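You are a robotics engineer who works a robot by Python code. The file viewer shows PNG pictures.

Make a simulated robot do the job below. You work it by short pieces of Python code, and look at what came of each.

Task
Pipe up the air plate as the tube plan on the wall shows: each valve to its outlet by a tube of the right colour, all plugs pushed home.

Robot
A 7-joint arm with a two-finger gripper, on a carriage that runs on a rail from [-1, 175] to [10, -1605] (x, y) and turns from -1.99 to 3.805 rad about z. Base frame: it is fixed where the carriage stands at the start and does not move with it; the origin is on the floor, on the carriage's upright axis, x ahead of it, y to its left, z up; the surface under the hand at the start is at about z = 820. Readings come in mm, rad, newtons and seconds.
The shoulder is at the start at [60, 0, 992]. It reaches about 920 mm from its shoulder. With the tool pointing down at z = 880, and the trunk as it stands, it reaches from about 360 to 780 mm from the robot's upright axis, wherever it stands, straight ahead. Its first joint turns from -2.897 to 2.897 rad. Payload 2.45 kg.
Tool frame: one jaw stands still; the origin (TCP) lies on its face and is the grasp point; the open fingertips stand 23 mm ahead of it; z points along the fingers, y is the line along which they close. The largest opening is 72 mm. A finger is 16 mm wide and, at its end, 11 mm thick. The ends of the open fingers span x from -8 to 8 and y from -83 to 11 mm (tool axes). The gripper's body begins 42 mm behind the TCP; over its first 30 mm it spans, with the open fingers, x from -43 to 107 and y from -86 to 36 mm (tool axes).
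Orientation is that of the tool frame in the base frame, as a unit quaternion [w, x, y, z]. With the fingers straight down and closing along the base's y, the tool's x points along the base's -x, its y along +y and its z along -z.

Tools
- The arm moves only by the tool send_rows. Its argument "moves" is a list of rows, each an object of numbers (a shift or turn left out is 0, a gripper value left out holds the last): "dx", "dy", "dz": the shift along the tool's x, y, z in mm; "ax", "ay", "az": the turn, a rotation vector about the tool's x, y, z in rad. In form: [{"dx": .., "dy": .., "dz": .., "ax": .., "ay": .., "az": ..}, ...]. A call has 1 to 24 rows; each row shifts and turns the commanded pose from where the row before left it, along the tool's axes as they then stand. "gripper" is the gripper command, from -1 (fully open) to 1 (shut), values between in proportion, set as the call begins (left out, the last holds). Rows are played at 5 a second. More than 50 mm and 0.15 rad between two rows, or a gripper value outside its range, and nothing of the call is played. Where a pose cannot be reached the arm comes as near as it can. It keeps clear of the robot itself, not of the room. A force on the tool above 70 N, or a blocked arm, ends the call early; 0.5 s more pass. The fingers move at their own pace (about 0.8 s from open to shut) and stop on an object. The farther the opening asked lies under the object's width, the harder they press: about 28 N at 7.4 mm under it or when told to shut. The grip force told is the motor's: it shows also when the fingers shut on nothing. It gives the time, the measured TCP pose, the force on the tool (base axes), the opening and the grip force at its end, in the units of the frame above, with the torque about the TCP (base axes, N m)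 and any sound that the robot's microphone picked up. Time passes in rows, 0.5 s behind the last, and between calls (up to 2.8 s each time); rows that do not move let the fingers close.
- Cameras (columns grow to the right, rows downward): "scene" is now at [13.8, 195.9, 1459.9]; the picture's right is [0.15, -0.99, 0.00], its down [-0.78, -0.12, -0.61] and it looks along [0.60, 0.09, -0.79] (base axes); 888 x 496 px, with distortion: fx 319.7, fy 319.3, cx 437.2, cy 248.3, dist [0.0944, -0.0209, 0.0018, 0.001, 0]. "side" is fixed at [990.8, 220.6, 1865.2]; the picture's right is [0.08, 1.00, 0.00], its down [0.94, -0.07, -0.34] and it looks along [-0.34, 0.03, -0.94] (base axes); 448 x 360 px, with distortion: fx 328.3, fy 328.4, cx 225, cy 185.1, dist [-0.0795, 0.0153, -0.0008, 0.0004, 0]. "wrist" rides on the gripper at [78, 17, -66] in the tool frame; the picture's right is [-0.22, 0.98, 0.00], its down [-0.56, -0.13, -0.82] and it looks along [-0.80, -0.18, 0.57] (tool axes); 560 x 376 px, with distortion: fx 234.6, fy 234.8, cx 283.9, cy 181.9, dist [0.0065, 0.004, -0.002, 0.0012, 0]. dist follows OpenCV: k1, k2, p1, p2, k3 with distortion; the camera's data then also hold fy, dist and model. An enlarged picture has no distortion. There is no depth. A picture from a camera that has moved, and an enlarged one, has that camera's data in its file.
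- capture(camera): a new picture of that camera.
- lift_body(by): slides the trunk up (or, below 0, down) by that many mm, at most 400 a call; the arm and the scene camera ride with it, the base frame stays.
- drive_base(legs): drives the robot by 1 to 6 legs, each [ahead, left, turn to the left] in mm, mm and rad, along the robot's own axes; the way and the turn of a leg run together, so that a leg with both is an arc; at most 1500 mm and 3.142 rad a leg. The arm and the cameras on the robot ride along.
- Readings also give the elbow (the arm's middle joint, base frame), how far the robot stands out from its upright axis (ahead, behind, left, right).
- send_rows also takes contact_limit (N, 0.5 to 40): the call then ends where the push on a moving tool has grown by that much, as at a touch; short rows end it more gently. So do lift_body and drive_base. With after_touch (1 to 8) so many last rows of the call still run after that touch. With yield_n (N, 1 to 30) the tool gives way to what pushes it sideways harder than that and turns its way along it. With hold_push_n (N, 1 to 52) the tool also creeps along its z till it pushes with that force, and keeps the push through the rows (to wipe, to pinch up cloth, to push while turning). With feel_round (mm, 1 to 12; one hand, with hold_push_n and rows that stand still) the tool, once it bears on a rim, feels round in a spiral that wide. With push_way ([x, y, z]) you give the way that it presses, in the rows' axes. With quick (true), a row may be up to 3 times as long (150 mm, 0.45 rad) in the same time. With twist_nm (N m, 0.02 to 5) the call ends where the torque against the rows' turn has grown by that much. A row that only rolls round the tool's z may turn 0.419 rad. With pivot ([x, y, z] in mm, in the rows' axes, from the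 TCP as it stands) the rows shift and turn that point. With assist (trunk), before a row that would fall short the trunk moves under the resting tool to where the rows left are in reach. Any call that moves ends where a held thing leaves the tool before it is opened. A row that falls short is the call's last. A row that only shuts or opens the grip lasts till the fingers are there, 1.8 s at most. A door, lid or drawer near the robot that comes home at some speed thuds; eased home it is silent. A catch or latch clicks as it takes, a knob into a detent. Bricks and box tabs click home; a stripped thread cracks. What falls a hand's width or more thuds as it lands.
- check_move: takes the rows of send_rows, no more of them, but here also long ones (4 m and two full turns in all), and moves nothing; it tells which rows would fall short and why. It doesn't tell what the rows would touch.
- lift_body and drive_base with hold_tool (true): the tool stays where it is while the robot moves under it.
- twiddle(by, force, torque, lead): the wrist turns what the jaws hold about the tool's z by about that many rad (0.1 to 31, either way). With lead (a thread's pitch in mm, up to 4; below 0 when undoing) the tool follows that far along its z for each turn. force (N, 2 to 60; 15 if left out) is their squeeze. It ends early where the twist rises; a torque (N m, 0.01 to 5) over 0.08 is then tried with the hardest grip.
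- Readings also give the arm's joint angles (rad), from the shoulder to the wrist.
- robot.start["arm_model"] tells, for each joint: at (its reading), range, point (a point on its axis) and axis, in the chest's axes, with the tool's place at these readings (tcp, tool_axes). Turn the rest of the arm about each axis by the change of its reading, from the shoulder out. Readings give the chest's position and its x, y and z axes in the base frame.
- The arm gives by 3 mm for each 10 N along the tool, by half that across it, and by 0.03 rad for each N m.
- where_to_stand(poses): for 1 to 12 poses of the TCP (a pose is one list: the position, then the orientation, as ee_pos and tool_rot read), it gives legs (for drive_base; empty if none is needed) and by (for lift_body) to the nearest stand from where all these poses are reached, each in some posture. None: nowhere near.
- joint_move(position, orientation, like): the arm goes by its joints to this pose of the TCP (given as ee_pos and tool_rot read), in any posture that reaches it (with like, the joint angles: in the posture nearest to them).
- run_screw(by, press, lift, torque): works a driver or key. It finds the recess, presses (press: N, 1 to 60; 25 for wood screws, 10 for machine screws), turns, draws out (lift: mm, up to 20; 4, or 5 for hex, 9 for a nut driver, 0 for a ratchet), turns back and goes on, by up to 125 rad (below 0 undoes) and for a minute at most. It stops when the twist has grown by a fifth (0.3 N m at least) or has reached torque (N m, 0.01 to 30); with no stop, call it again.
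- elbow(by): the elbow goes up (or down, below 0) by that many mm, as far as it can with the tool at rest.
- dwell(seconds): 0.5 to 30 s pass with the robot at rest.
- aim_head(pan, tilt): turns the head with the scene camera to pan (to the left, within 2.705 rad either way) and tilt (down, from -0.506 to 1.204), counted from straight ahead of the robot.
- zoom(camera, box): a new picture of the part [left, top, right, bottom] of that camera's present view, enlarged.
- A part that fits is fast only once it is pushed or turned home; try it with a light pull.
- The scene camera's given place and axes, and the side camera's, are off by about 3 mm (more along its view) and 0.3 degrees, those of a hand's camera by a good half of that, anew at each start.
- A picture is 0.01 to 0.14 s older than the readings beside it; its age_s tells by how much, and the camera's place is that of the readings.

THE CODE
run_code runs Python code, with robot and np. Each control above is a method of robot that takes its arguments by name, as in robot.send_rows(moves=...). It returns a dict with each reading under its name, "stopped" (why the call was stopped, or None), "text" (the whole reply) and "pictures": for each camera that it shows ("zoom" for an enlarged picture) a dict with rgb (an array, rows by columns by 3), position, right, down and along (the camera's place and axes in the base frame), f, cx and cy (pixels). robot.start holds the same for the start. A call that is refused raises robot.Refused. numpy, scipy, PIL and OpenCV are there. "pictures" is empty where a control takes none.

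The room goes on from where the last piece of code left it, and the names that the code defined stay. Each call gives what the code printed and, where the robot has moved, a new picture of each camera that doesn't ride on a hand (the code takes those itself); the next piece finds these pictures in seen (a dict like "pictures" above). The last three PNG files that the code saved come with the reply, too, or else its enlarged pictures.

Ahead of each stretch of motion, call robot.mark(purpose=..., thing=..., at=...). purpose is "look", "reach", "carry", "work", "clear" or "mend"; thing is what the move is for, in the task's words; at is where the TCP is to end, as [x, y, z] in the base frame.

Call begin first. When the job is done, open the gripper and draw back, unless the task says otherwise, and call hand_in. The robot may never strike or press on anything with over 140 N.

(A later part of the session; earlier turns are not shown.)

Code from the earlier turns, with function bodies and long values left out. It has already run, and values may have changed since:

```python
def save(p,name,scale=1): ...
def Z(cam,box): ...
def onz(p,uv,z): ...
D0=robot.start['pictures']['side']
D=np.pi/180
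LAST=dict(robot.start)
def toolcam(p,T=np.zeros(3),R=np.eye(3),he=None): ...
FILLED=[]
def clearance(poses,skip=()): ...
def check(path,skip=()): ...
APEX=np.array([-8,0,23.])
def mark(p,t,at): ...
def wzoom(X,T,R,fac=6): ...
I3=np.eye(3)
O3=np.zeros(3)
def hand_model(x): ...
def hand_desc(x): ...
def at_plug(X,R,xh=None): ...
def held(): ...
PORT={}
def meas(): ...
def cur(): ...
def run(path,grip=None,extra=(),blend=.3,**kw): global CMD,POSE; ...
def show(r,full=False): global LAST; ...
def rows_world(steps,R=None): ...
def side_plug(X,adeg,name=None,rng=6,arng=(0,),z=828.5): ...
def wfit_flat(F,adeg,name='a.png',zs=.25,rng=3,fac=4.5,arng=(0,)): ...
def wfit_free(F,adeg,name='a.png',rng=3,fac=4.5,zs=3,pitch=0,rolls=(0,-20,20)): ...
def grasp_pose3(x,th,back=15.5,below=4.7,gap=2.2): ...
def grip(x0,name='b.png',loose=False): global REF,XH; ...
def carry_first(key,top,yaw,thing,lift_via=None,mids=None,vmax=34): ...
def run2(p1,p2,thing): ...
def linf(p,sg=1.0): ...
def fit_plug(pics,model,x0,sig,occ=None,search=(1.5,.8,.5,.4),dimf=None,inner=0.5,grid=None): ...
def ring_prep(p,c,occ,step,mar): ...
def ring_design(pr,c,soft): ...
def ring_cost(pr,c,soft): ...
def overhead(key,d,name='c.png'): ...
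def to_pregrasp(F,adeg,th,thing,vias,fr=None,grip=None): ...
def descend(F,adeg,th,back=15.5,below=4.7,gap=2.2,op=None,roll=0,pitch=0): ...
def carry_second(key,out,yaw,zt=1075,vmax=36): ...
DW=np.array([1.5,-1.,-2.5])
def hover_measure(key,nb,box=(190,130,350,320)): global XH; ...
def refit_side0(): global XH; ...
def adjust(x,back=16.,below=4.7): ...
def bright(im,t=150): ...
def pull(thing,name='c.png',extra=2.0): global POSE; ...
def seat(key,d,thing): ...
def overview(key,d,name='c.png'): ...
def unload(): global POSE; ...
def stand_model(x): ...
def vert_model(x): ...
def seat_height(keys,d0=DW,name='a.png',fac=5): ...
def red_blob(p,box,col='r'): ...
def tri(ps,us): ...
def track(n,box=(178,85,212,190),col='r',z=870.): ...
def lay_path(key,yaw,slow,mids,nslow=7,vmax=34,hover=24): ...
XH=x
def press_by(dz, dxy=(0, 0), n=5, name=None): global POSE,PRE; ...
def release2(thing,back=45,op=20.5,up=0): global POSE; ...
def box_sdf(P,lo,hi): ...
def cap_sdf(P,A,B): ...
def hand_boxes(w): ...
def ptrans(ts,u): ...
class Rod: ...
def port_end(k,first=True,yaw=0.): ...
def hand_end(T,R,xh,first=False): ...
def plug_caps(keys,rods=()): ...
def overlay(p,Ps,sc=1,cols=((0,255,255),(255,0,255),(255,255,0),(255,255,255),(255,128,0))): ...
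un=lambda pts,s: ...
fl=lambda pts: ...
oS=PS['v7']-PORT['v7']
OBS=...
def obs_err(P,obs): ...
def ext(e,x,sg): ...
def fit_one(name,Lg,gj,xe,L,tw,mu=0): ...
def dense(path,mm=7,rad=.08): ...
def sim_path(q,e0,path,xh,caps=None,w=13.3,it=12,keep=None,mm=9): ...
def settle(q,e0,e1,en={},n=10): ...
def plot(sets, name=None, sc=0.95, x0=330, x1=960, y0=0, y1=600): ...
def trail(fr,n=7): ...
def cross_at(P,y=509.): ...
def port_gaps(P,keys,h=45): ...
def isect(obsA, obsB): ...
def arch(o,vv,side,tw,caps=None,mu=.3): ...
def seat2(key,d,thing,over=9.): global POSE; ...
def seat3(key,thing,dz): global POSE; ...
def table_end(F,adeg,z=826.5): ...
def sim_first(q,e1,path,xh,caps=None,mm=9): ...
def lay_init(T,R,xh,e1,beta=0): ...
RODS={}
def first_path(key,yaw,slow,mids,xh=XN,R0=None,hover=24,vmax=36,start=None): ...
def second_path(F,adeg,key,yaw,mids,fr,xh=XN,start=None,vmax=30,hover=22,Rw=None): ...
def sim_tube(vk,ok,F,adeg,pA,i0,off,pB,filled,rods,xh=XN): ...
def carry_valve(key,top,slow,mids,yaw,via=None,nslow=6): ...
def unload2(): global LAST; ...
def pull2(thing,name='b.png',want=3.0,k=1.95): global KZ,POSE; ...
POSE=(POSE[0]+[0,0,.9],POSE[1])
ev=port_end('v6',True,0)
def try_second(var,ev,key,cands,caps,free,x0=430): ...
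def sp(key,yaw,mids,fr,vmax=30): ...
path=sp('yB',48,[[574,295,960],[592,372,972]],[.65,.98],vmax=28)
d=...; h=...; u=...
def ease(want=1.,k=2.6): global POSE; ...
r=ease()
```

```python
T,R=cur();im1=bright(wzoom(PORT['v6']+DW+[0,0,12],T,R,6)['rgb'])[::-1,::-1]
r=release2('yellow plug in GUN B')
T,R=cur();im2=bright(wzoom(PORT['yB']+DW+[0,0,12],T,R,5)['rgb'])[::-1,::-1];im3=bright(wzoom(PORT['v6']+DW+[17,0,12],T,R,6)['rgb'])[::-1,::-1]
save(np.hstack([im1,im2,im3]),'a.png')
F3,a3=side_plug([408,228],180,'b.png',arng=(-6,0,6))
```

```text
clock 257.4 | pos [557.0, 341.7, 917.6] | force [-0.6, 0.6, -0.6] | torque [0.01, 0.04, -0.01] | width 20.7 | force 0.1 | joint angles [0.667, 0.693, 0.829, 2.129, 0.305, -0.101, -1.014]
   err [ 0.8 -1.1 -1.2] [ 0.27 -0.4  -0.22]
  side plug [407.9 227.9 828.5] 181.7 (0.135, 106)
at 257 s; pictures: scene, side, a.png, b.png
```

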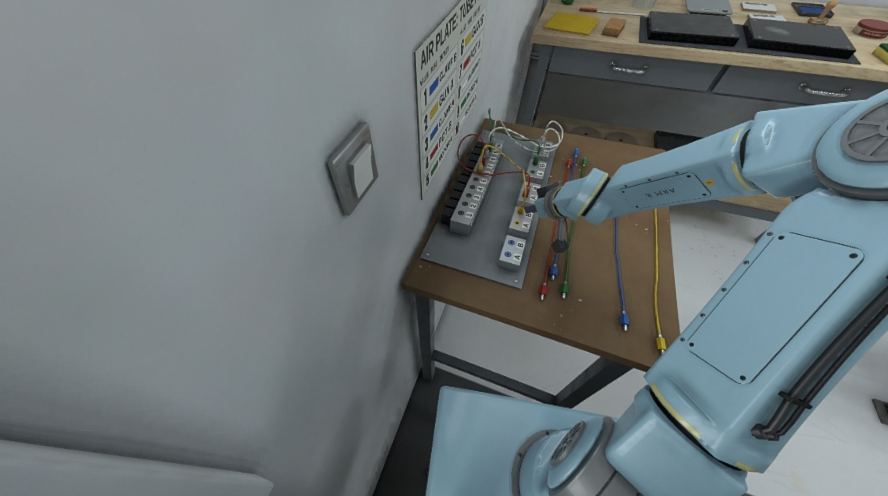

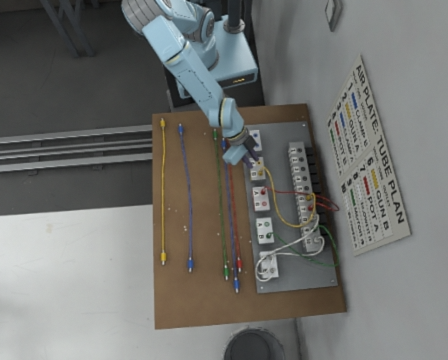

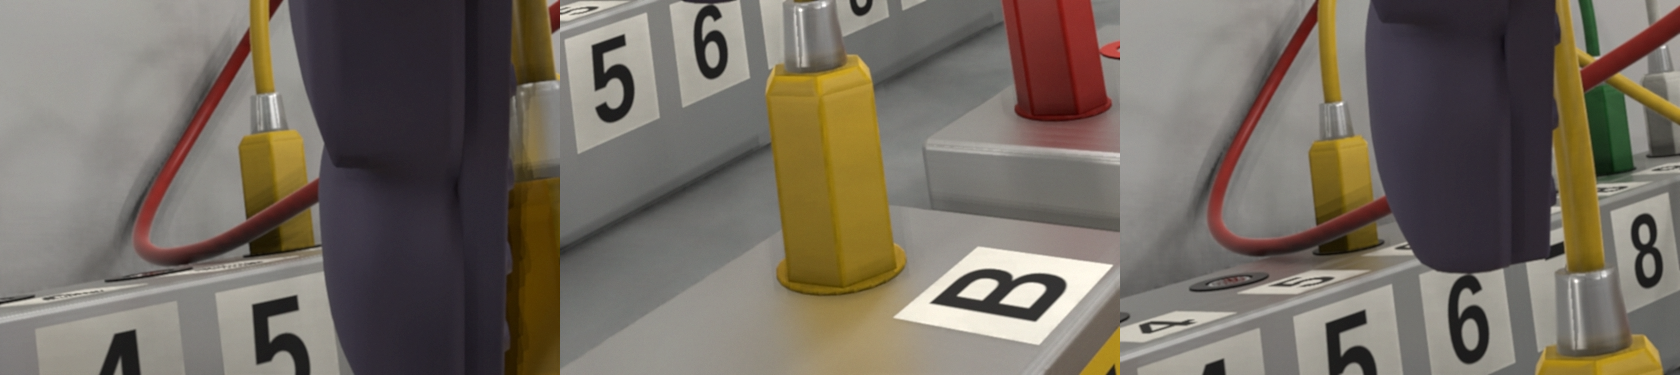

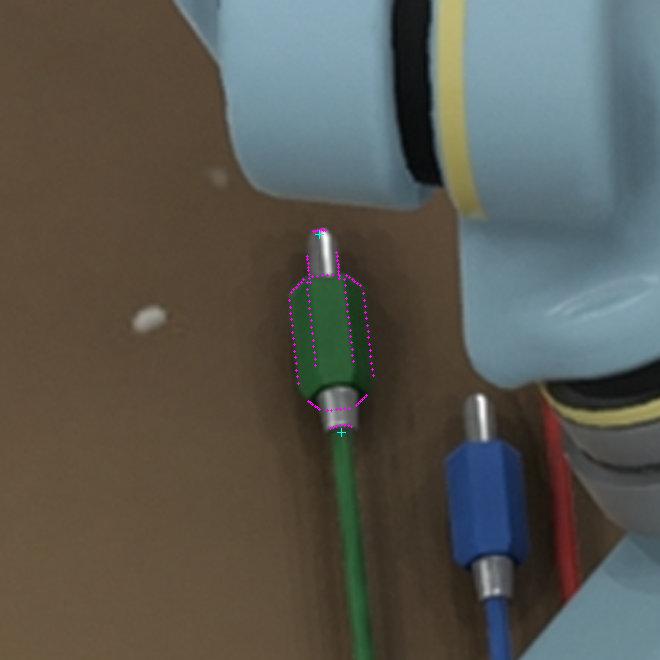

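```python
r=to_pregrasp(F3,a3,40,'green tube plug',[[525,305,940],[478,255,908]],fr=[.25,.8])
if not r['stopped']:
    F,ad=wfit_flat(F3,a3)
    PY2=Z('side',[235,145,355,275]);save(PY2,'c.png',2)
```

```text
rows 18 clear {'fing': (27.8, 'table'), 'fing_p': (19.6, 'yB'), 'body': (43.4, 'table'), 'body_p': (80.3, 'yB'), 'cam': (65.2, 'bblk'), 'cam_p': (139.6, 'yB')} | every row is in reach
clock 261.1 | pos [452.3, 237.9, 866.9] | force [0.9, 0.0, -0.2] | torque [0.01, 0.03, 0.0] | width 20.7 | force 0.0 | joint angles [0.035, 0.841, -0.094, 1.723, -0.44, 1.759, -0.555]
   err [-0.2 -0.6 -1.8] [-0.36  0.31 -0.05]
  wrist plug [409.  228.7 826.7] 181.6 (0.049, 74)  free z [409.1 228.8 827.1] (0.043, 76)
at 261 s; pictures: scene, side, a.png, c.png
```

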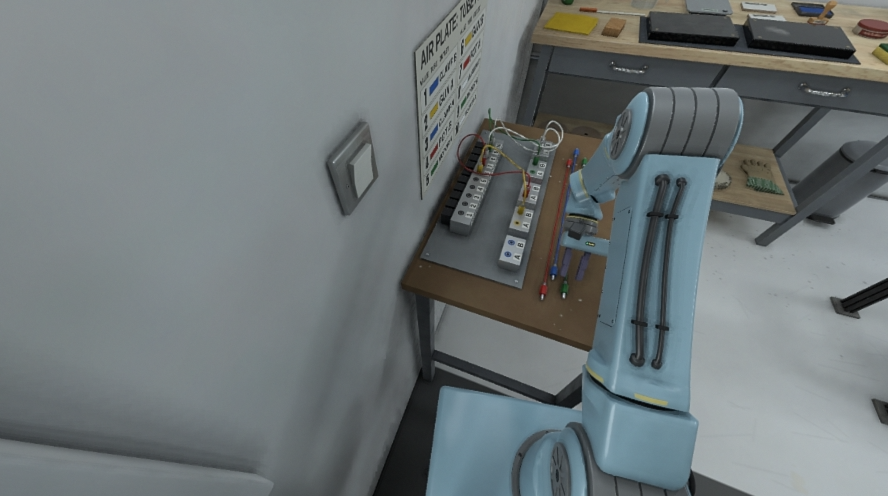

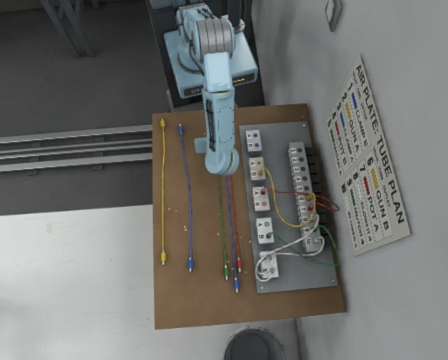

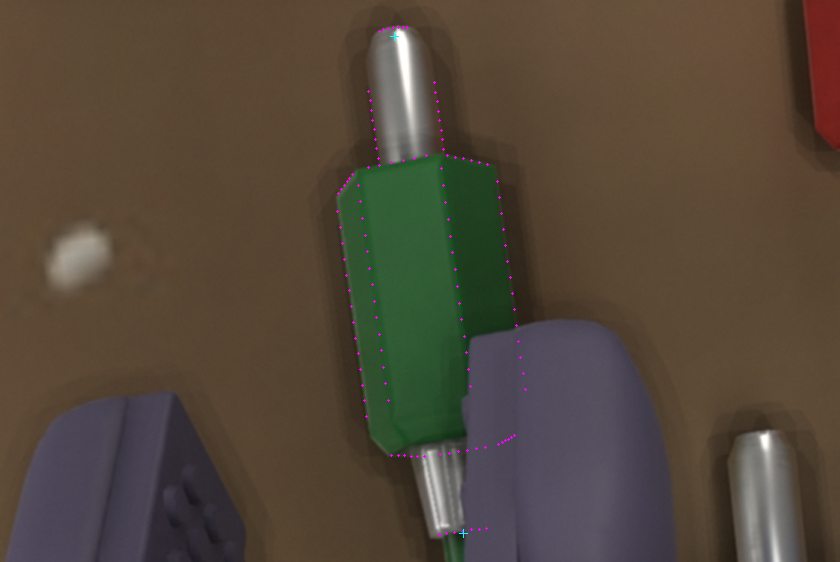

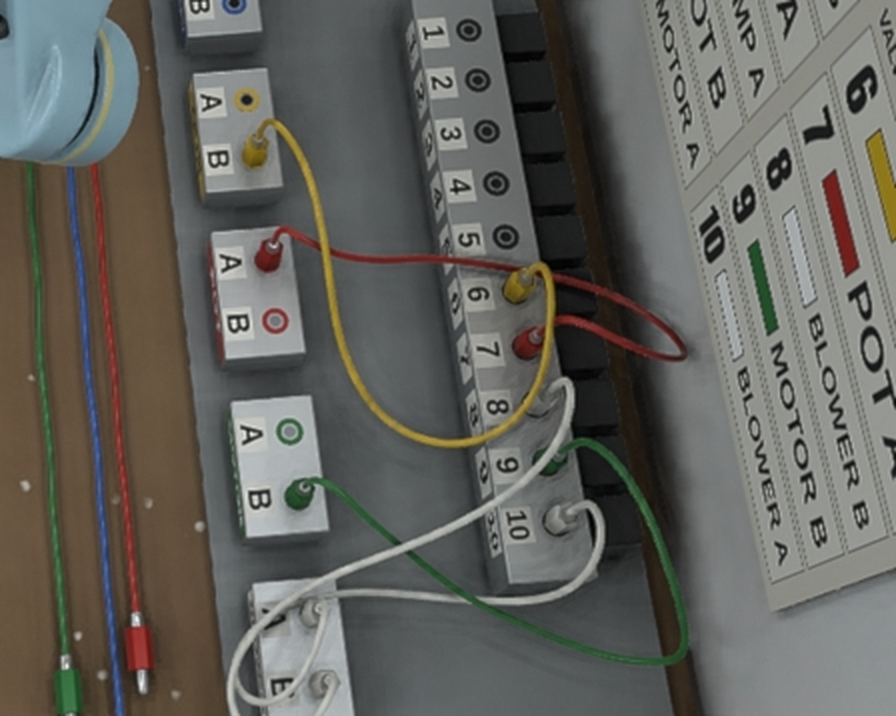

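```python
def good(x):
    F,Rp=hand_model(x);a=Rp[:,2];up=np.array([np.cos(x[3]),0,-np.sin(x[3])]);dd=APEX-F
    return 15.2<-(dd@a)<18 and 4.6<-(dd@up)<7.3 and abs(x[4])<3*D
x=descend(F,ad,40,back=16.2,below=5.2)
if good(x):
    grip(x)
    p1,p2=carry_valve('v5',[552,197,1206],[570,195,1184],[[608,243,1145],[630,326,1070],[646,430,992]],17)
```

```text
clock 262.8 | pos [437.5, 239.3, 842.7] | force [0.5, 0.0, 0.3] | torque [0.01, -0.03, 0.01] | width 20.7 | force 0.0 | joint angles [0.028, 0.864, -0.096, 1.784, -0.375, 1.637, -0.511]
   err [0.1 0.2 0.3] [ 0.01 -0.31  0.08]
  between back 16.00 below 4.89 y -10.46 th 40.30 side 0.33 roll 0.2 (0.032, 90)
clock 263.6 | pos [437.5, 239.4, 842.7] | force [-0.4, -1.0, -0.2] | torque [-0.01, -0.02, 0.0] | width 13.5 | force 27.9 | joint angles [0.028, 0.864, -0.096, 1.784, -0.375, 1.635, -0.511]
    None ['mean force: [-0.03, -0.02, -0.05]']
  gripped back 16.03 below 4.96 y -7.23 th 40.24 side 0.11 roll -0.2 (0.027, 68)
rows 40 clear {'fing': (1.5, 'table'), 'fing_p': (23.6, 'v6'), 'body': (17.5, 'table'), 'body_p': (72.8, 'rA'), 'cam': (33.2, 'manif'), 'cam_p': (121.5, 'yB')} | every row is in reach
  final {'fing': (2.1, 'manif'), 'fing_p': (19.6, 'v6'), 'body': (45.3, 'manif'), 'body_p': (56.3, 'v6'), 'cam': (8.2, 'manif'), 'cam_p': (118.3, 'yB')} 24 16
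at 264 s; pictures: scene, side, a.png, b.png
```

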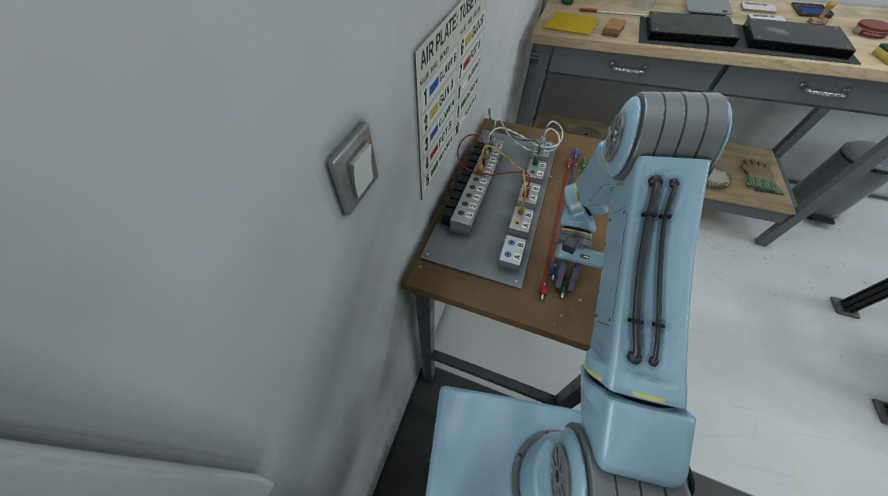

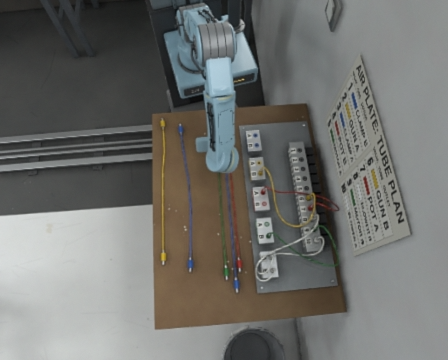

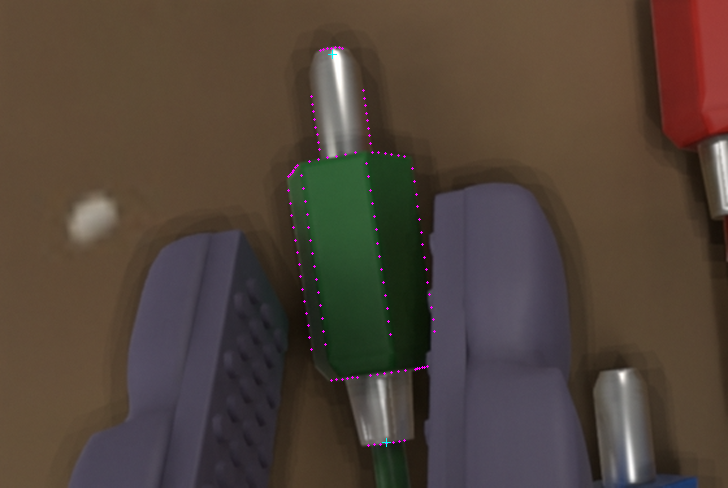

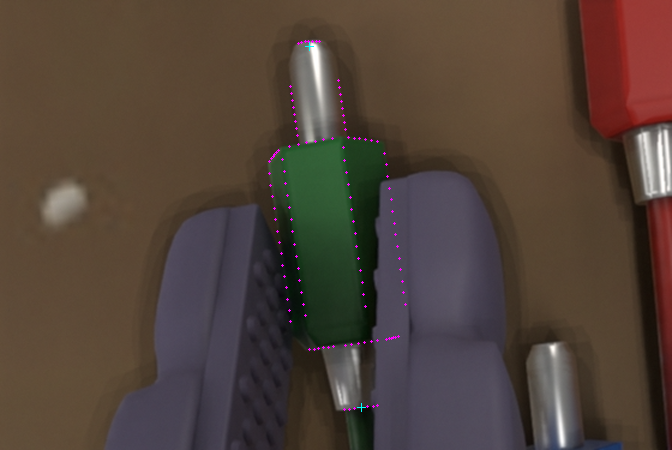

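```python
mark('carry','green tube to valve 5',p2[-1][0]);r=run(p1,blend=0)
if not r['stopped']:
    mid=robot.capture(camera='side')['pictures']['side'];r=run(p2)
    print('free plug at set-down',onz(D0,red_blob(mid,(200,150,230,215),'g'),845.).round(0))
if not r['stopped']:
    d,u,v,sc,h,l=hover_measure('v5',['v4'],box=(180,120,340,280))
```

```text
clock 268.9 | pos [553.5, 201.1, 1211.5] | force [-0.2, 0.1, -0.4] | torque [-0.04, -0.02, -0.04] | width 13.5 | force 28.1 | joint angles [0.016, 0.045, -0.178, 1.777, -0.115, 0.724, -0.288]
   err [-0.   0.  -0.9] [-0.1   0.32  0.24]
clock 272.4 | pos [642.4, 511.1, 919.9] | force [0.7, -0.4, 0.0] | torque [0.01, 0.02, 0.01] | width 13.5 | force 27.9 | joint angles [-0.532, 0.757, -0.283, 1.627, -0.056, 0.12, 0.297]
   err [-0.8  0.7 -2.5] [-0.09  0.15 -0.15]
free plug at set-down [-340. -693.  845.]
  now back 16.12 below 4.75 y -7.19 th 40.72 side -0.06 roll -2.5 (0.026, 77)
  d [ 2.3  -0.98 -1.26] (0.813, [0.8, 0.75]) F-port [-1.08  0.11 21.95] axis [-0.006 -0.004 -1.   ]
  overhead: along -0.60 lateral 0.57 (shift 0.40 0.15) score 32
at 272 s; pictures: scene, side, a.png, c.png, b.png
```

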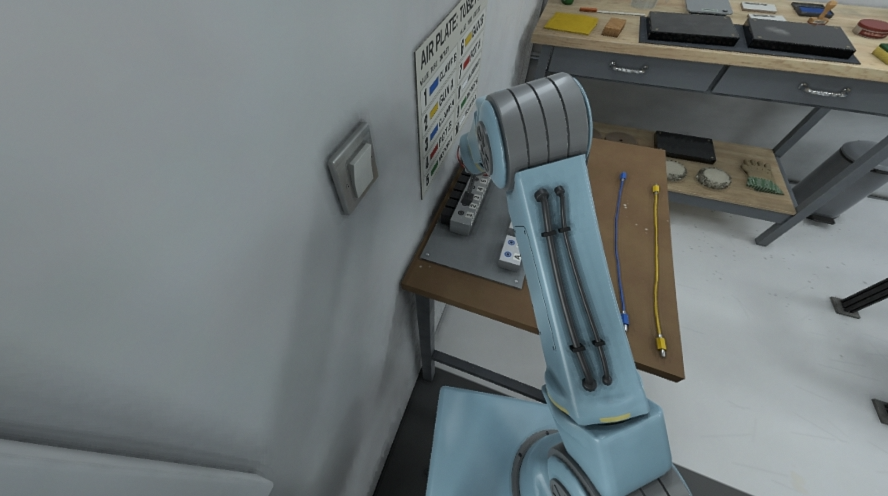

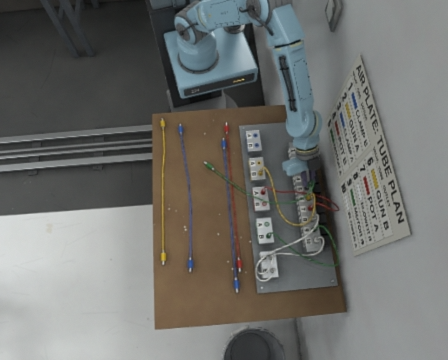

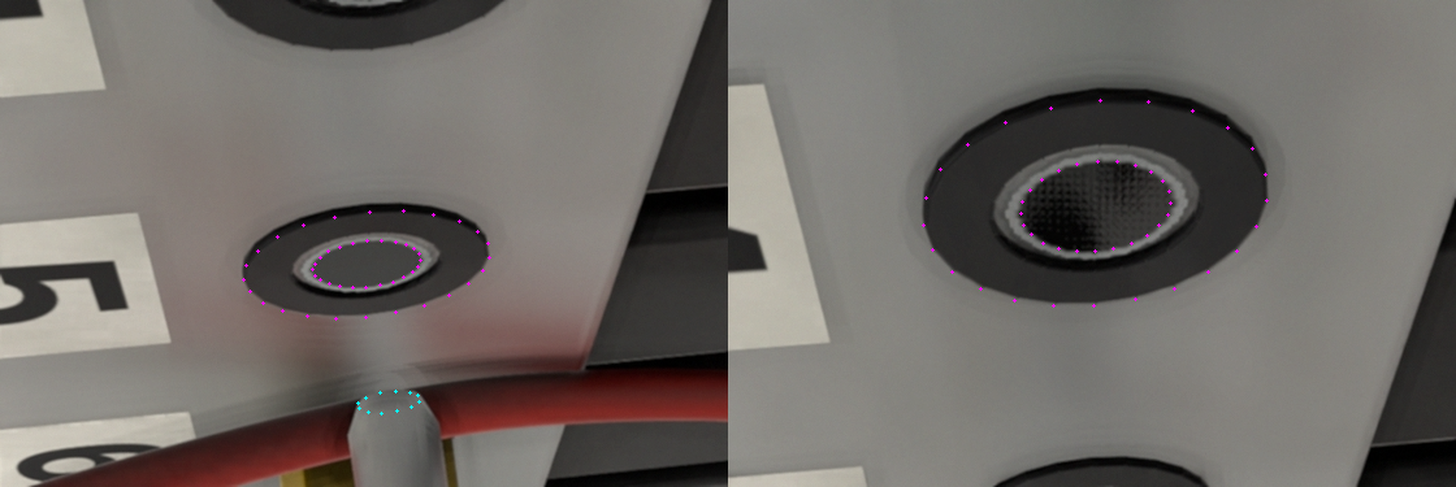

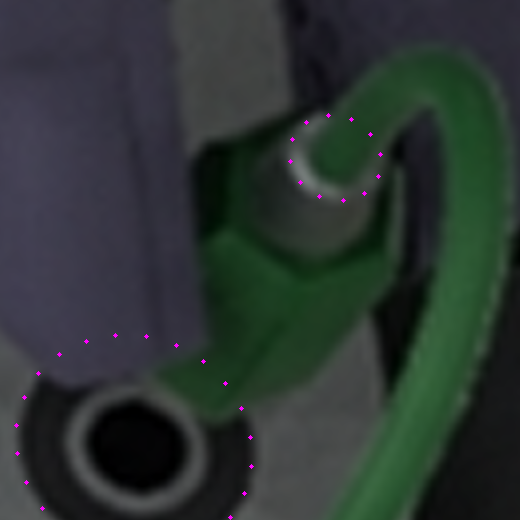

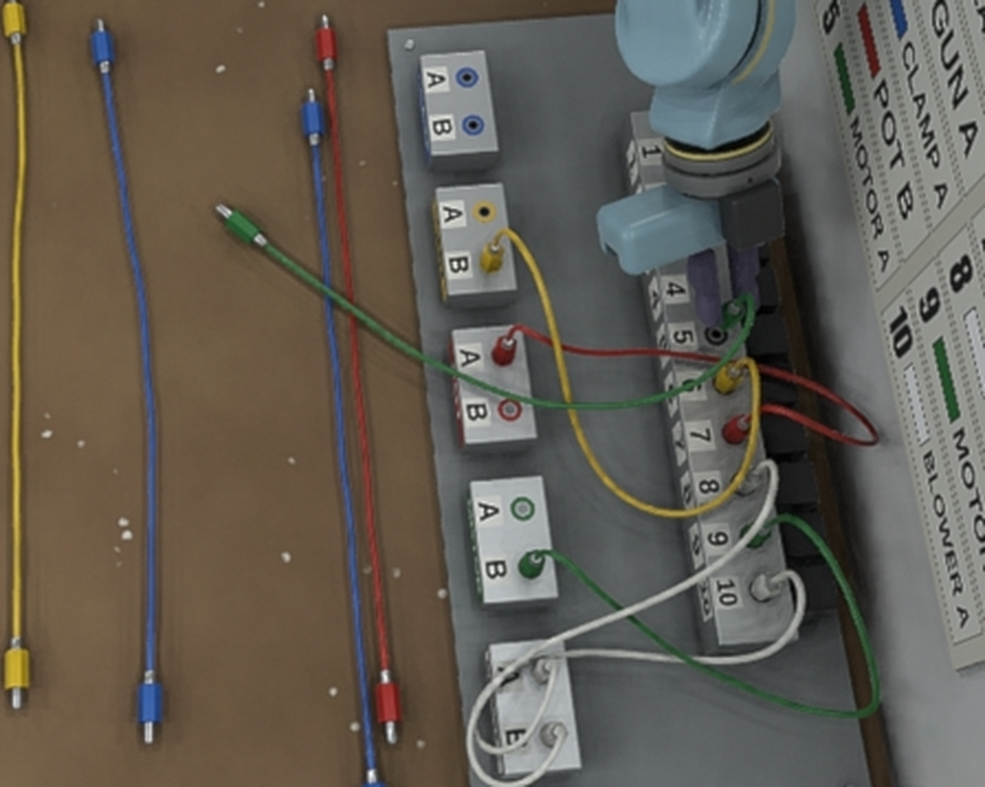

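```python
def pull2(thing,name='b.png',want=2.2,k=None):
    global POSE,KZ
    T,R=cur();f=LAST['wrist_force'][2];k=k or float(np.interp(np.hypot(T[0]-58,T[1]-185),[430,550,680,740],[3.0,2.45,2.05,1.85]));up=(f+want)/k
    mark('work','light pull on '+thing,T);n=3 if up>4 else 1
    r=robot.send_rows(moves=rows_world([[0,0,up/n]]*n)+[{},{},{}]);show(r);f2=r['mean force'][2];print('   k %.2f up %.1f'%(k,up))
    if f2>-1.1 and 'pop' not in r['text'] and abs(meas()[0][2]-T[2])<3:
        r=robot.send_rows(moves=rows_world([[0,0,(f2+2.2)/3.]])+[{},{}]);show(r)
    POSE=(meas()[0],R);KZ=2.4
    if name: save(wzoom(hand_model(XH)[0],O3,I3,4),name,1.3)
    return r
ok=seat2('v5',d-h*u*.6,'green plug into valve 5',over=8.5)
```

```text
clock 273.6 | pos [643.1, 511.4, 908.2] | force [-1.1, 1.6, 2.0] | torque [0.04, -0.01, 0.03] | width 13.5 | force 27.7 | joint angles [-0.527, 0.778, -0.278, 1.63, -0.047, 0.089, 0.305]
   err [-0.7  1.   0.5] [0.07 0.01 0.15]
clock 275.1 | pos [642.6, 511.2, 899.1] | force [-1.6, 2.0, 14.4] | torque [-0.01, -0.19, 0.0] | width 13.5 | force 27.5 | joint angles [-0.531, 0.798, -0.283, 1.641, -0.033, 0.042, 0.321]
    None ['heard: snap']
   preload 7.4
clock 276.3 | pos [643.1, 511.3, 899.4] | force [0.0, 2.6, -2.3] | torque [0.07, -0.01, 0.05] | width 13.5 | force 27.7 | joint angles [-0.522, 0.792, -0.271, 1.635, -0.038, 0.065, 0.311]
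    None ['mean force: [-0.05, 2.86, -1.68]']
   k 2.08 up 8.0
HOLDS
at 276 s; pictures: scene, side, b.png
```

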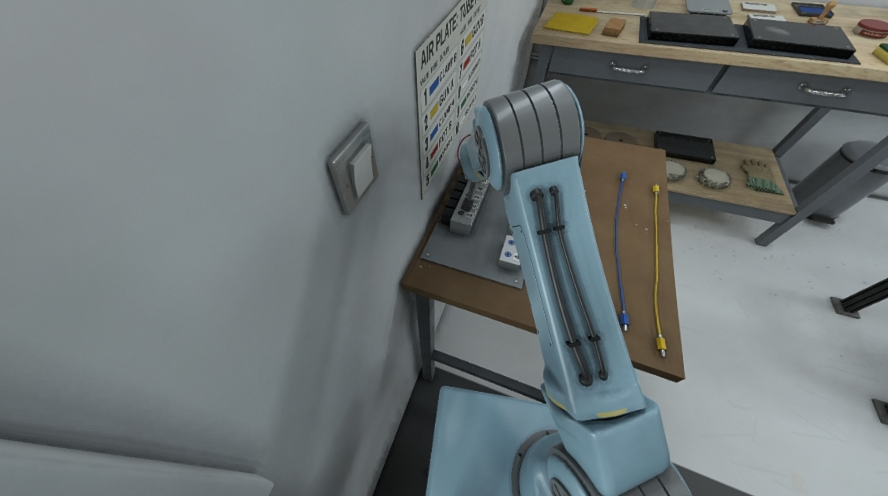

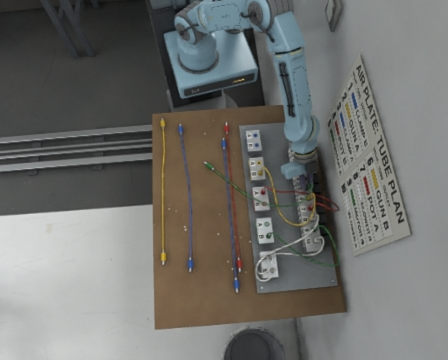

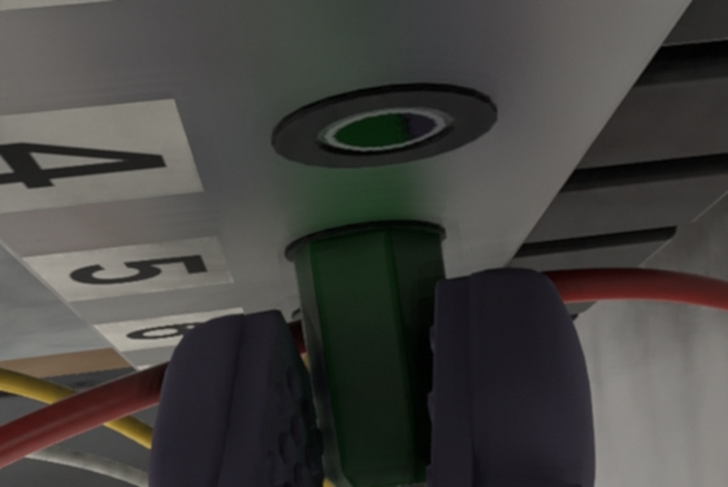

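```python
r=release2('green plug in valve 5')
T,R=cur();save(bright(wzoom(PORT['v5']+DW+[10,0,12],T,R,4)['rgb'])[::-1,::-1].copy(),'a.png',1.3)
Fl,al=side_plug([525,188],228,'b.png',rng=9,arng=(-12,-6,0,6,12))
PG=Z('side',[195,145,335,255]);PW3=toolcam(robot.capture(camera='wrist')['pictures']['wrist'],T,R);save(PG,'c.png',2.2)
Tg,Rg=grasp_pose3(np.r_[Fl,al*D,0,0],42,16,5.4,2);print(clearance([(Tg,Rg)]))
```

```text
clock 277.9 | pos [614.6, 503.9, 931.6] | force [0.1, 0.9, -0.8] | torque [-0.02, 0.04, -0.02] | width 20.6 | force 0.0 | joint angles [-0.571, 0.695, -0.307, 1.73, -0.04, 0.077, 0.312]
   err [-0.1 -1.2 -2.2] [0.16 0.13 0.19]
  side plug [531.2 193.1 828.5] 224.5 (0.169, 110)
{'fing': (1.1, 'table'), 'fing_p': (111.7, 'yB'), 'body': (19.3, 'table'), 'body_p': (28.6, 'rA'), 'cam': (120.7, 'table'), 'cam_p': (137.2, 'yB')}
at 278 s; pictures: scene, side, a.png, b.png, c.png
```

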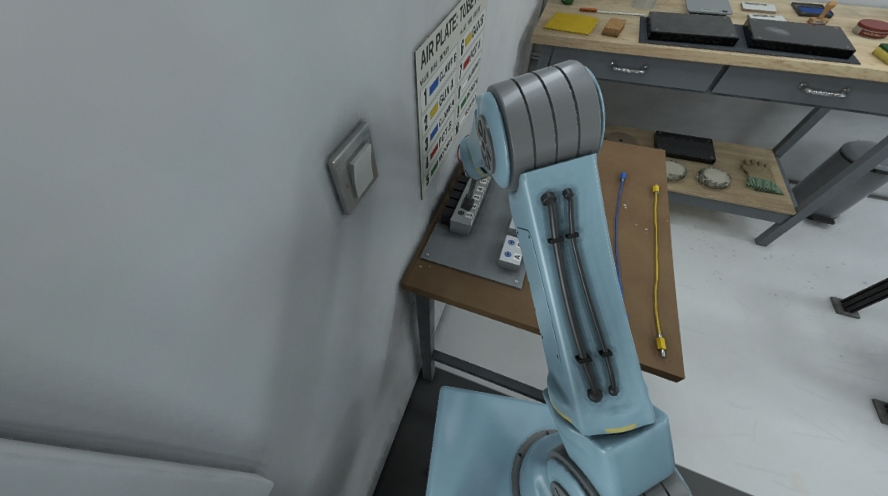

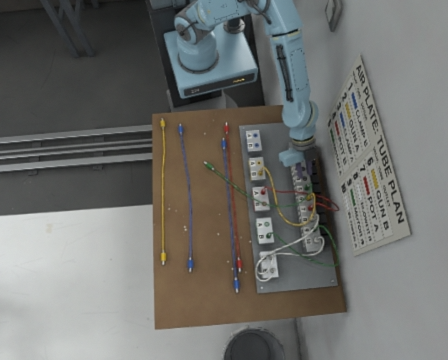

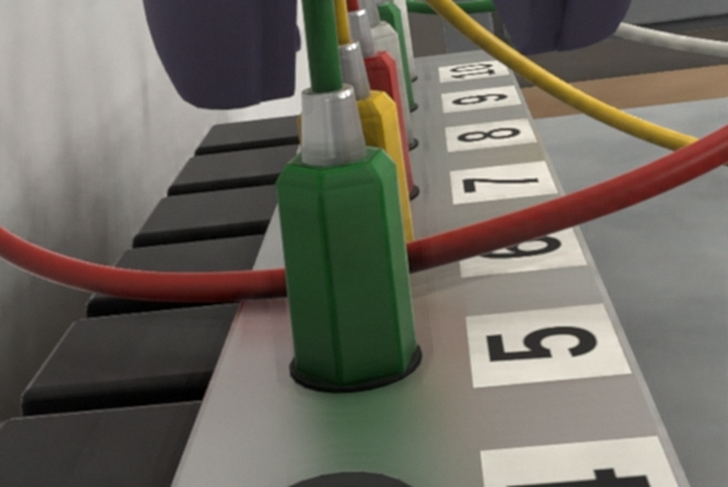

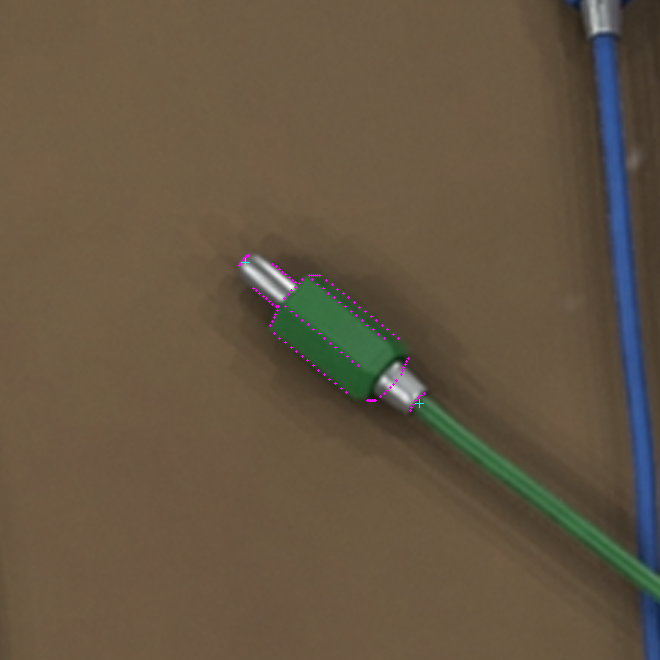

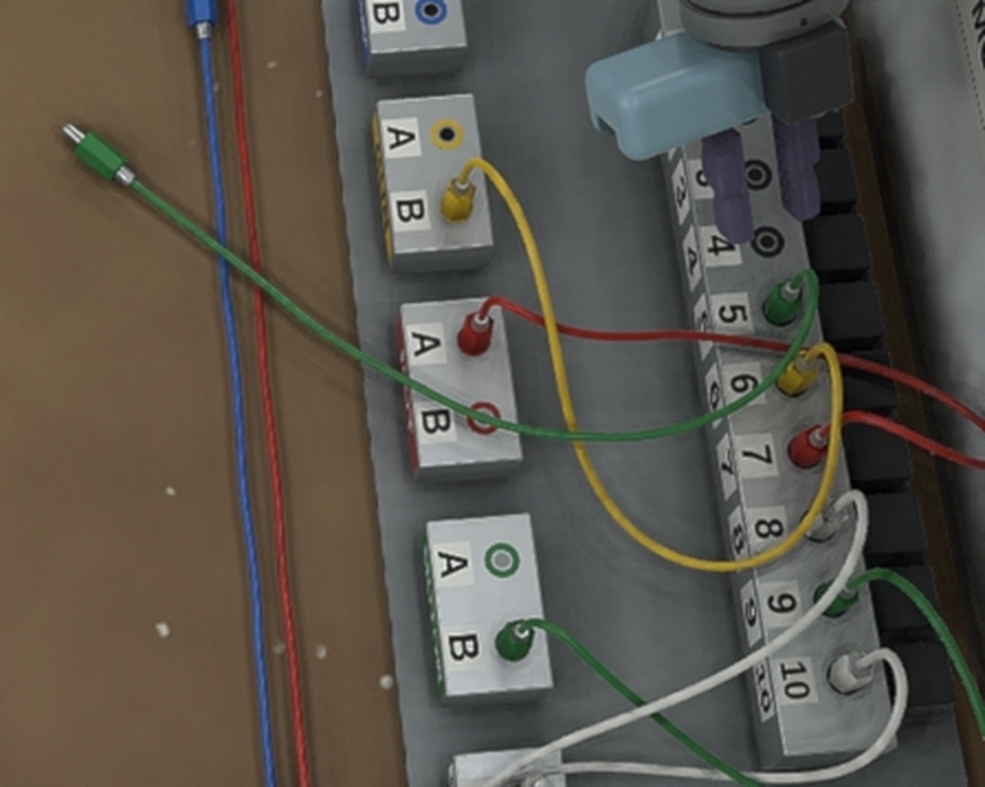

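```python
r=to_pregrasp(Fl,al,43,'loose plug of the green tube',[[570,440,995],[562,275,945]],fr=[.2,.8])
if not r['stopped']:
    xl=wfit_free(Fl,al,zs=1.5,rng=4,rolls=(0,-15,15,30))
```

```text
rows 16 clear {'fing': (27.8, 'table'), 'fing_p': (21.2, 'v5'), 'body': (47.2, 'table'), 'body_p': (43.2, 'rA'), 'cam': (44.6, 'manif'), 'cam_p': (131.6, 'yB')} | every row is in reach
clock 281.5 | pos [558.3, 230.1, 866.2] | force [0.0, -0.3, 1.0] | torque [-0.01, -0.01, -0.01] | width 20.6 | force 0.0 | joint angles [-0.148, 0.967, -0.223, 1.403, -0.813, 1.792, -1.052]
   err [ 2.1  0.3 -3.1] [-0.17 -0.25 -0.3 ]
  wrist plug [532.2 194.  826.6] [224.5   0.7   4.2] (0.009, 90)
  wrist plug [532.2 194.  826.6] [224.5   0.7   4.2] (0.013, 89)
  wrist plug [532.2 194.  826.6] [224.5   0.7   4.2] (0.011, 90)
  wrist plug [532.2 194.  826.6] [224.5   0.7   4.2] (0.01, 91)
at 282 s; pictures: scene, side, a.png
```

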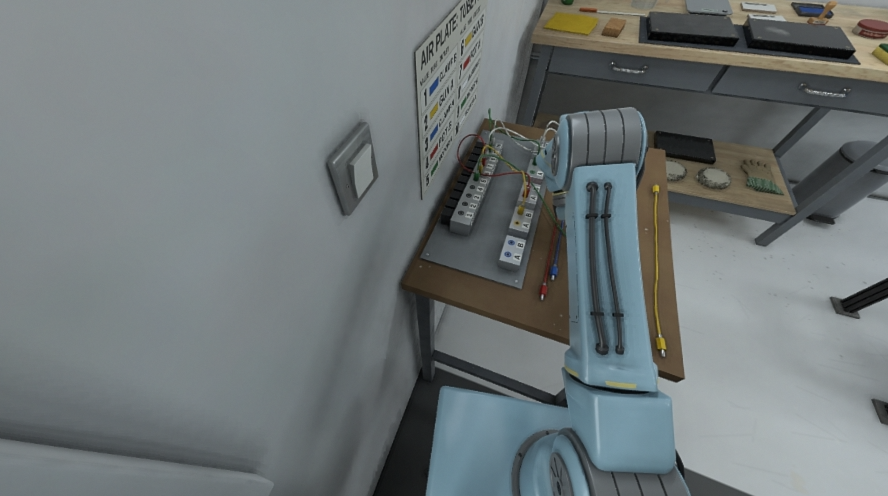

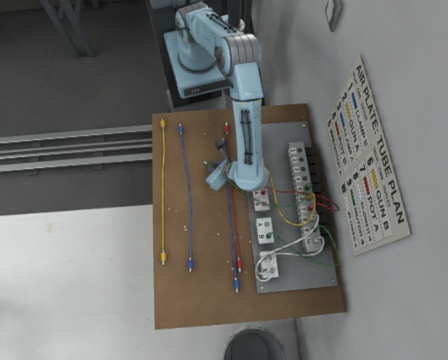

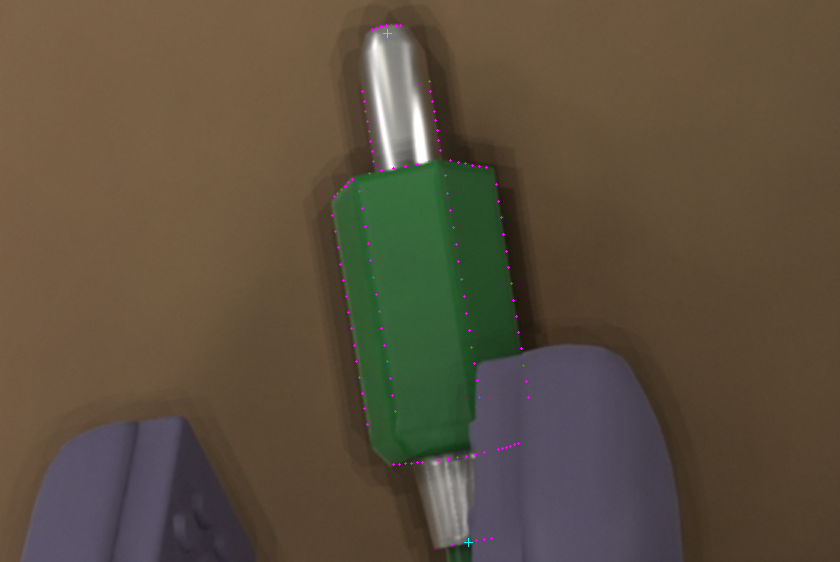

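```python
x=descend(np.r_[xl[:2],826.6],xl[3]/D,41,back=16.3,below=5.3,gap=2.0)
if good(x):
    grip(x,name=None)
    # model of the finished yellow tube, from the pictures
    ey=port_end('yB',False)
    RODS['v6']=settle(Rod([ev[0],ev[0]+[10,0,35],[740,510,940],[785,480,895],[770,430,870],[710,408,890],[660,402,922],[610,385,925],ey[0]+[2,2,20],ey[0]],0.,gj=6,mu=1.5),ev,ey,dict(caps=plug_caps(FILLED,[RODS['v7']])),n=2)
    OBS['g5']=[(PG,un([(135,183),(220,252),(310,325),(400,378),(480,415),(570,435),(650,434),(720,415),(775,378),(805,335),(813,295),(806,273)],2.2),oS)]
    e5=port_end('v5',True,0);T,R=cur();eh,hc=hand_end(T-DW,R,XH);caps=plug_caps(FILLED,list(RODS.values()))
    gini=[e5[0],e5[0]+[10,0,35],[700,495,945],[722,440,915],[700,370,885],[640,295,845],eh[0]];var=[]
    for gj,tws in ((1,(-160,-110,-60)),(4,(-90,-50,-10)),(12,(-40,-15,10))):
        qs=[settle(Rod(gini,tw*D,gj=gj,mu=.5),e5,eh,dict(caps=caps),n=6) for tw in tws];es=[np.sqrt((obs_err(q.P,OBS['g5'])**2).mean()) for q in qs];print(gj,np.round(es,1));var.append(qs[int(np.argmin(es))])
    cands=[sp('gA',yw,[[610,262,zz-15],[742,352,zz]],[.65,.98]) for yw,zz in ((48,960),(70,960),(95,960))]
    try_second(var,e5,'gA',cands,caps,[k for k in PORT if k not in FILLED+['gA']],x0=480)
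```

```text
clock 283.3 | pos [545.1, 219.7, 842.5] | force [-0.4, 0.1, -0.2] | torque [-0.01, -0.03, -0.02] | width 20.6 | force 0.1 | joint angles [-0.143, 1.0, -0.22, 1.445, -0.805, 1.74, -1.021]
   err [-0.7 -1.   0.1] [0.14 0.25 0.21]
  between back 15.53 below 4.68 y -10.12 th 40.94 side 0.08 roll 0.8 (0.023, 90)
clock 283.9 | pos [545.1, 219.7, 842.4] | force [-0.2, 0.4, -0.2] | torque [0.01, 0.02, 0.0] | width 13.3 | force 27.9 | joint angles [-0.143, 1.0, -0.22, 1.445, -0.805, 1.74, -1.021]
    None ['mean force: [0.12, 0.38, -0.05]']
  gripped back 15.45 below 4.92 y -7.17 th 41.02 side 0.50 roll 2.9 (0.015, 66)
Traceback (most recent call last):
  File "code150", line 3, in <module>
    grip(x,name=None)
    ~~~~^^^^^^^^^^^^^
  File "code63", line 13, in grip
    save(draw_plug(pz,*hand_model(XH),s=1.2),name)
    ~~~~^^^^^^^^^^^^^^^^^^^^^^^^^^^^^^^^^^^^^^^^^^
  File "code2", line 6, in save
    im.save(name)
    ~~~~~~~^^^^^^
ValueError: unknown file extension:
at 284 s; pictures: scene, side, a.png
```

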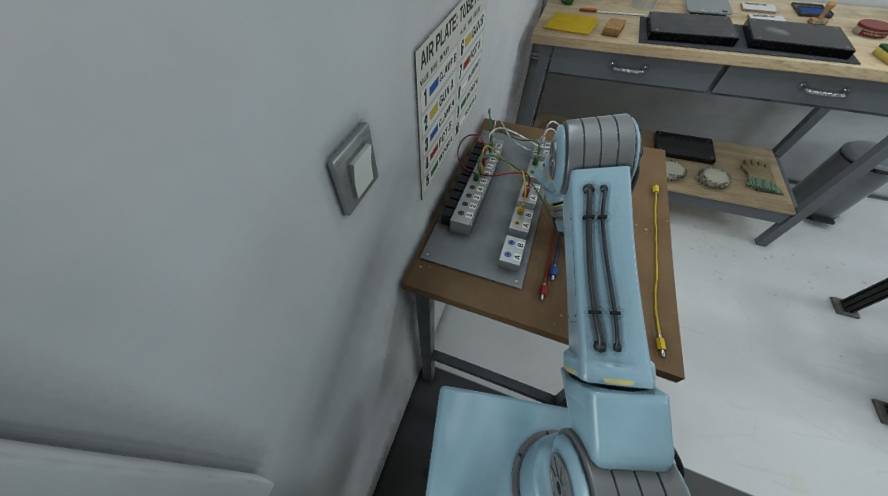

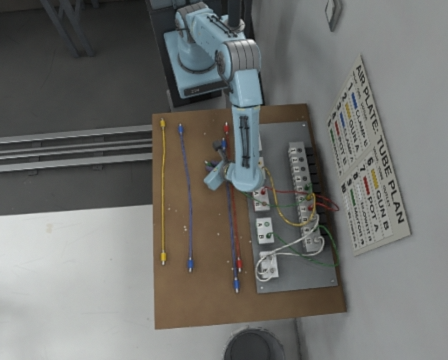

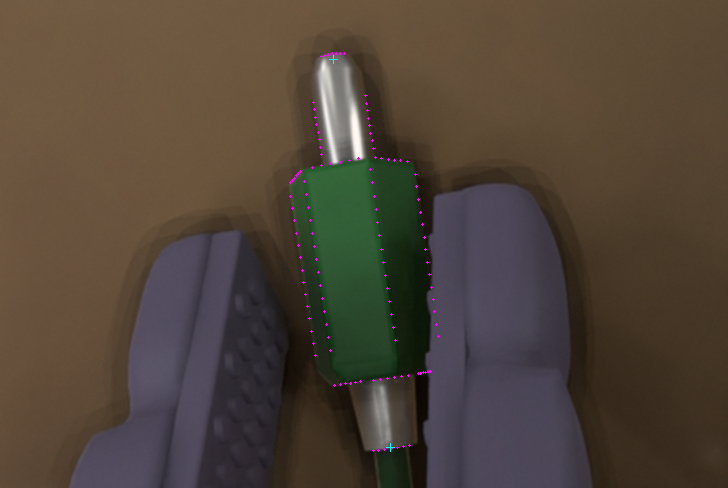

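```python
print(hand_desc(XH))
ey=port_end('yB',False)
RODS['v6']=settle(Rod([ev[0],ev[0]+[10,0,35],[740,510,940],[785,480,895],[770,430,870],[710,408,890],[660,402,922],[610,385,925],ey[0]+[2,2,20],ey[0]],0.,gj=6,mu=1.5),ev,ey,dict(caps=plug_caps(FILLED,[RODS['v7']])),n=2)
OBS['g5']=[(PG,un([(135,183),(220,252),(310,325),(400,378),(480,415),(570,435),(650,434),(720,415),(775,378),(805,335),(813,295),(806,273)],2.2),oS)]
e5=port_end('v5',True,0);T,R=cur();eh,hc=hand_end(T-DW,R,XH);caps=plug_caps(FILLED,list(RODS.values()))
gini=[e5[0],e5[0]+[10,0,35],[700,495,945],[722,440,915],[700,370,885],[640,295,845],eh[0]];var=[]
for gj,tws in ((1,(-160,-110,-60)),(4,(-90,-50,-10)),(12,(-40,-15,10))):
    qs=[settle(Rod(gini,tw*D,gj=gj,mu=.5),e5,eh,dict(caps=caps),n=6) for tw in tws];es=[np.sqrt((obs_err(q.P,OBS['g5'])**2).mean()) for q in qs];print(gj,np.round(es,1));var.append(qs[int(np.argmin(es))])
cands=[sp('gA',yw,[[610,262,zz-15],[742,352,zz]],[.65,.98]) for yw,zz in ((48,960),(70,960),(95,960))]
try_second(var,e5,'gA',cands,caps,[k for k in PORT if k not in FILLED+['gA']],x0=480)
```

```text
back 15.45 below 4.92 y -7.17 th 41.02 side 0.50 roll 2.9
1 [11.  12.4 14.4]
4 [ 5.7  7.6 12.7]
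12 [ 4.7  7.1 12.7]
[(106, {'rB': 9.8}), (45, {'rB': 20.8}), (-15, {})]
[(67, {'rB': 6.8}), (45, {}), (-10, {})]
[(20, {'rB': 2.5}), (94, {}), (-3, {})]
at 284 s; pictures: a.png
```

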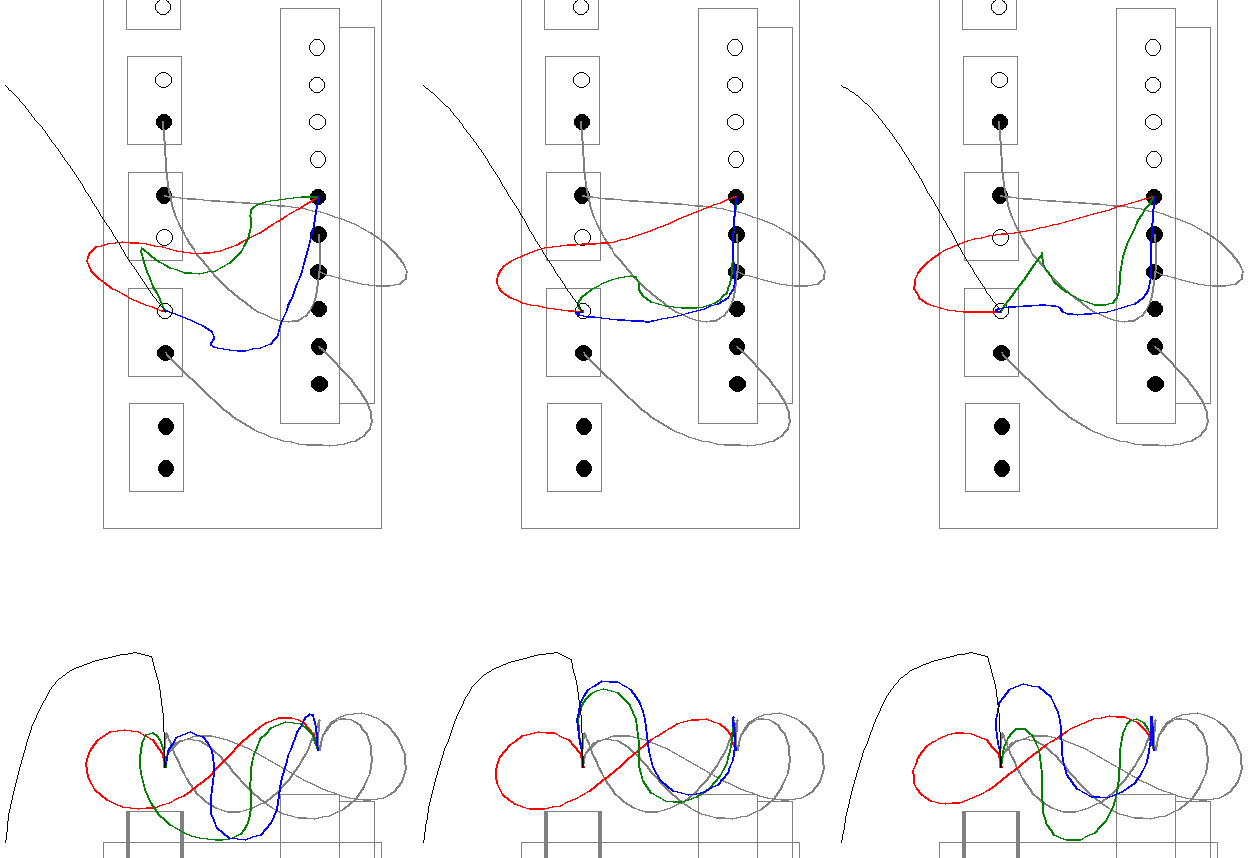

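```python
cands=[sp('gA',62,[[625,250,912],[738,330,918]],[.65,.98]),sp('gA',75,[[660,245,925],[768,325,925]],[.65,.98]),sp('gA',75,[[660,255,960],[790,345,975]],[.65,.98])]
for p in cands: print(len(p),clearance(p[3:]))
try_second(var,e5,'gA',cands,caps,[k for k in PORT if k not in FILLED+['gA']],x0=480)
```

```text
19 {'fing': (24.1, 'gblk'), 'fing_p': (11.5, 'gB'), 'body': (66.5, 'rblk'), 'body_p': (59.8, 'rA'), 'cam': (61.1, 'rblk'), 'cam_p': (78.8, 'rA')}
19 {'fing': (24.1, 'gblk'), 'fing_p': (8.2, 'gB'), 'body': (67.6, 'yblk'), 'body_p': (59.5, 'gB'), 'cam': (65.7, 'table'), 'cam_p': (101.7, 'rA')}
21 {'fing': (24.1, 'gblk'), 'fing_p': (5.9, 'gB'), 'body': (67.8, 'rblk'), 'body_p': (59.5, 'gB'), 'cam': (65.7, 'table'), 'cam_p': (101.7, 'rA')}
[(121, {'rB': 20.2}), (42, {}), (-11, {})]
[(109, {'rB': 20.4}), (59, {}), (-1, {})]
[(36, {'rB': 4.0}), (80, {}), (-7, {})]
at 284 s; pictures: a.png
```

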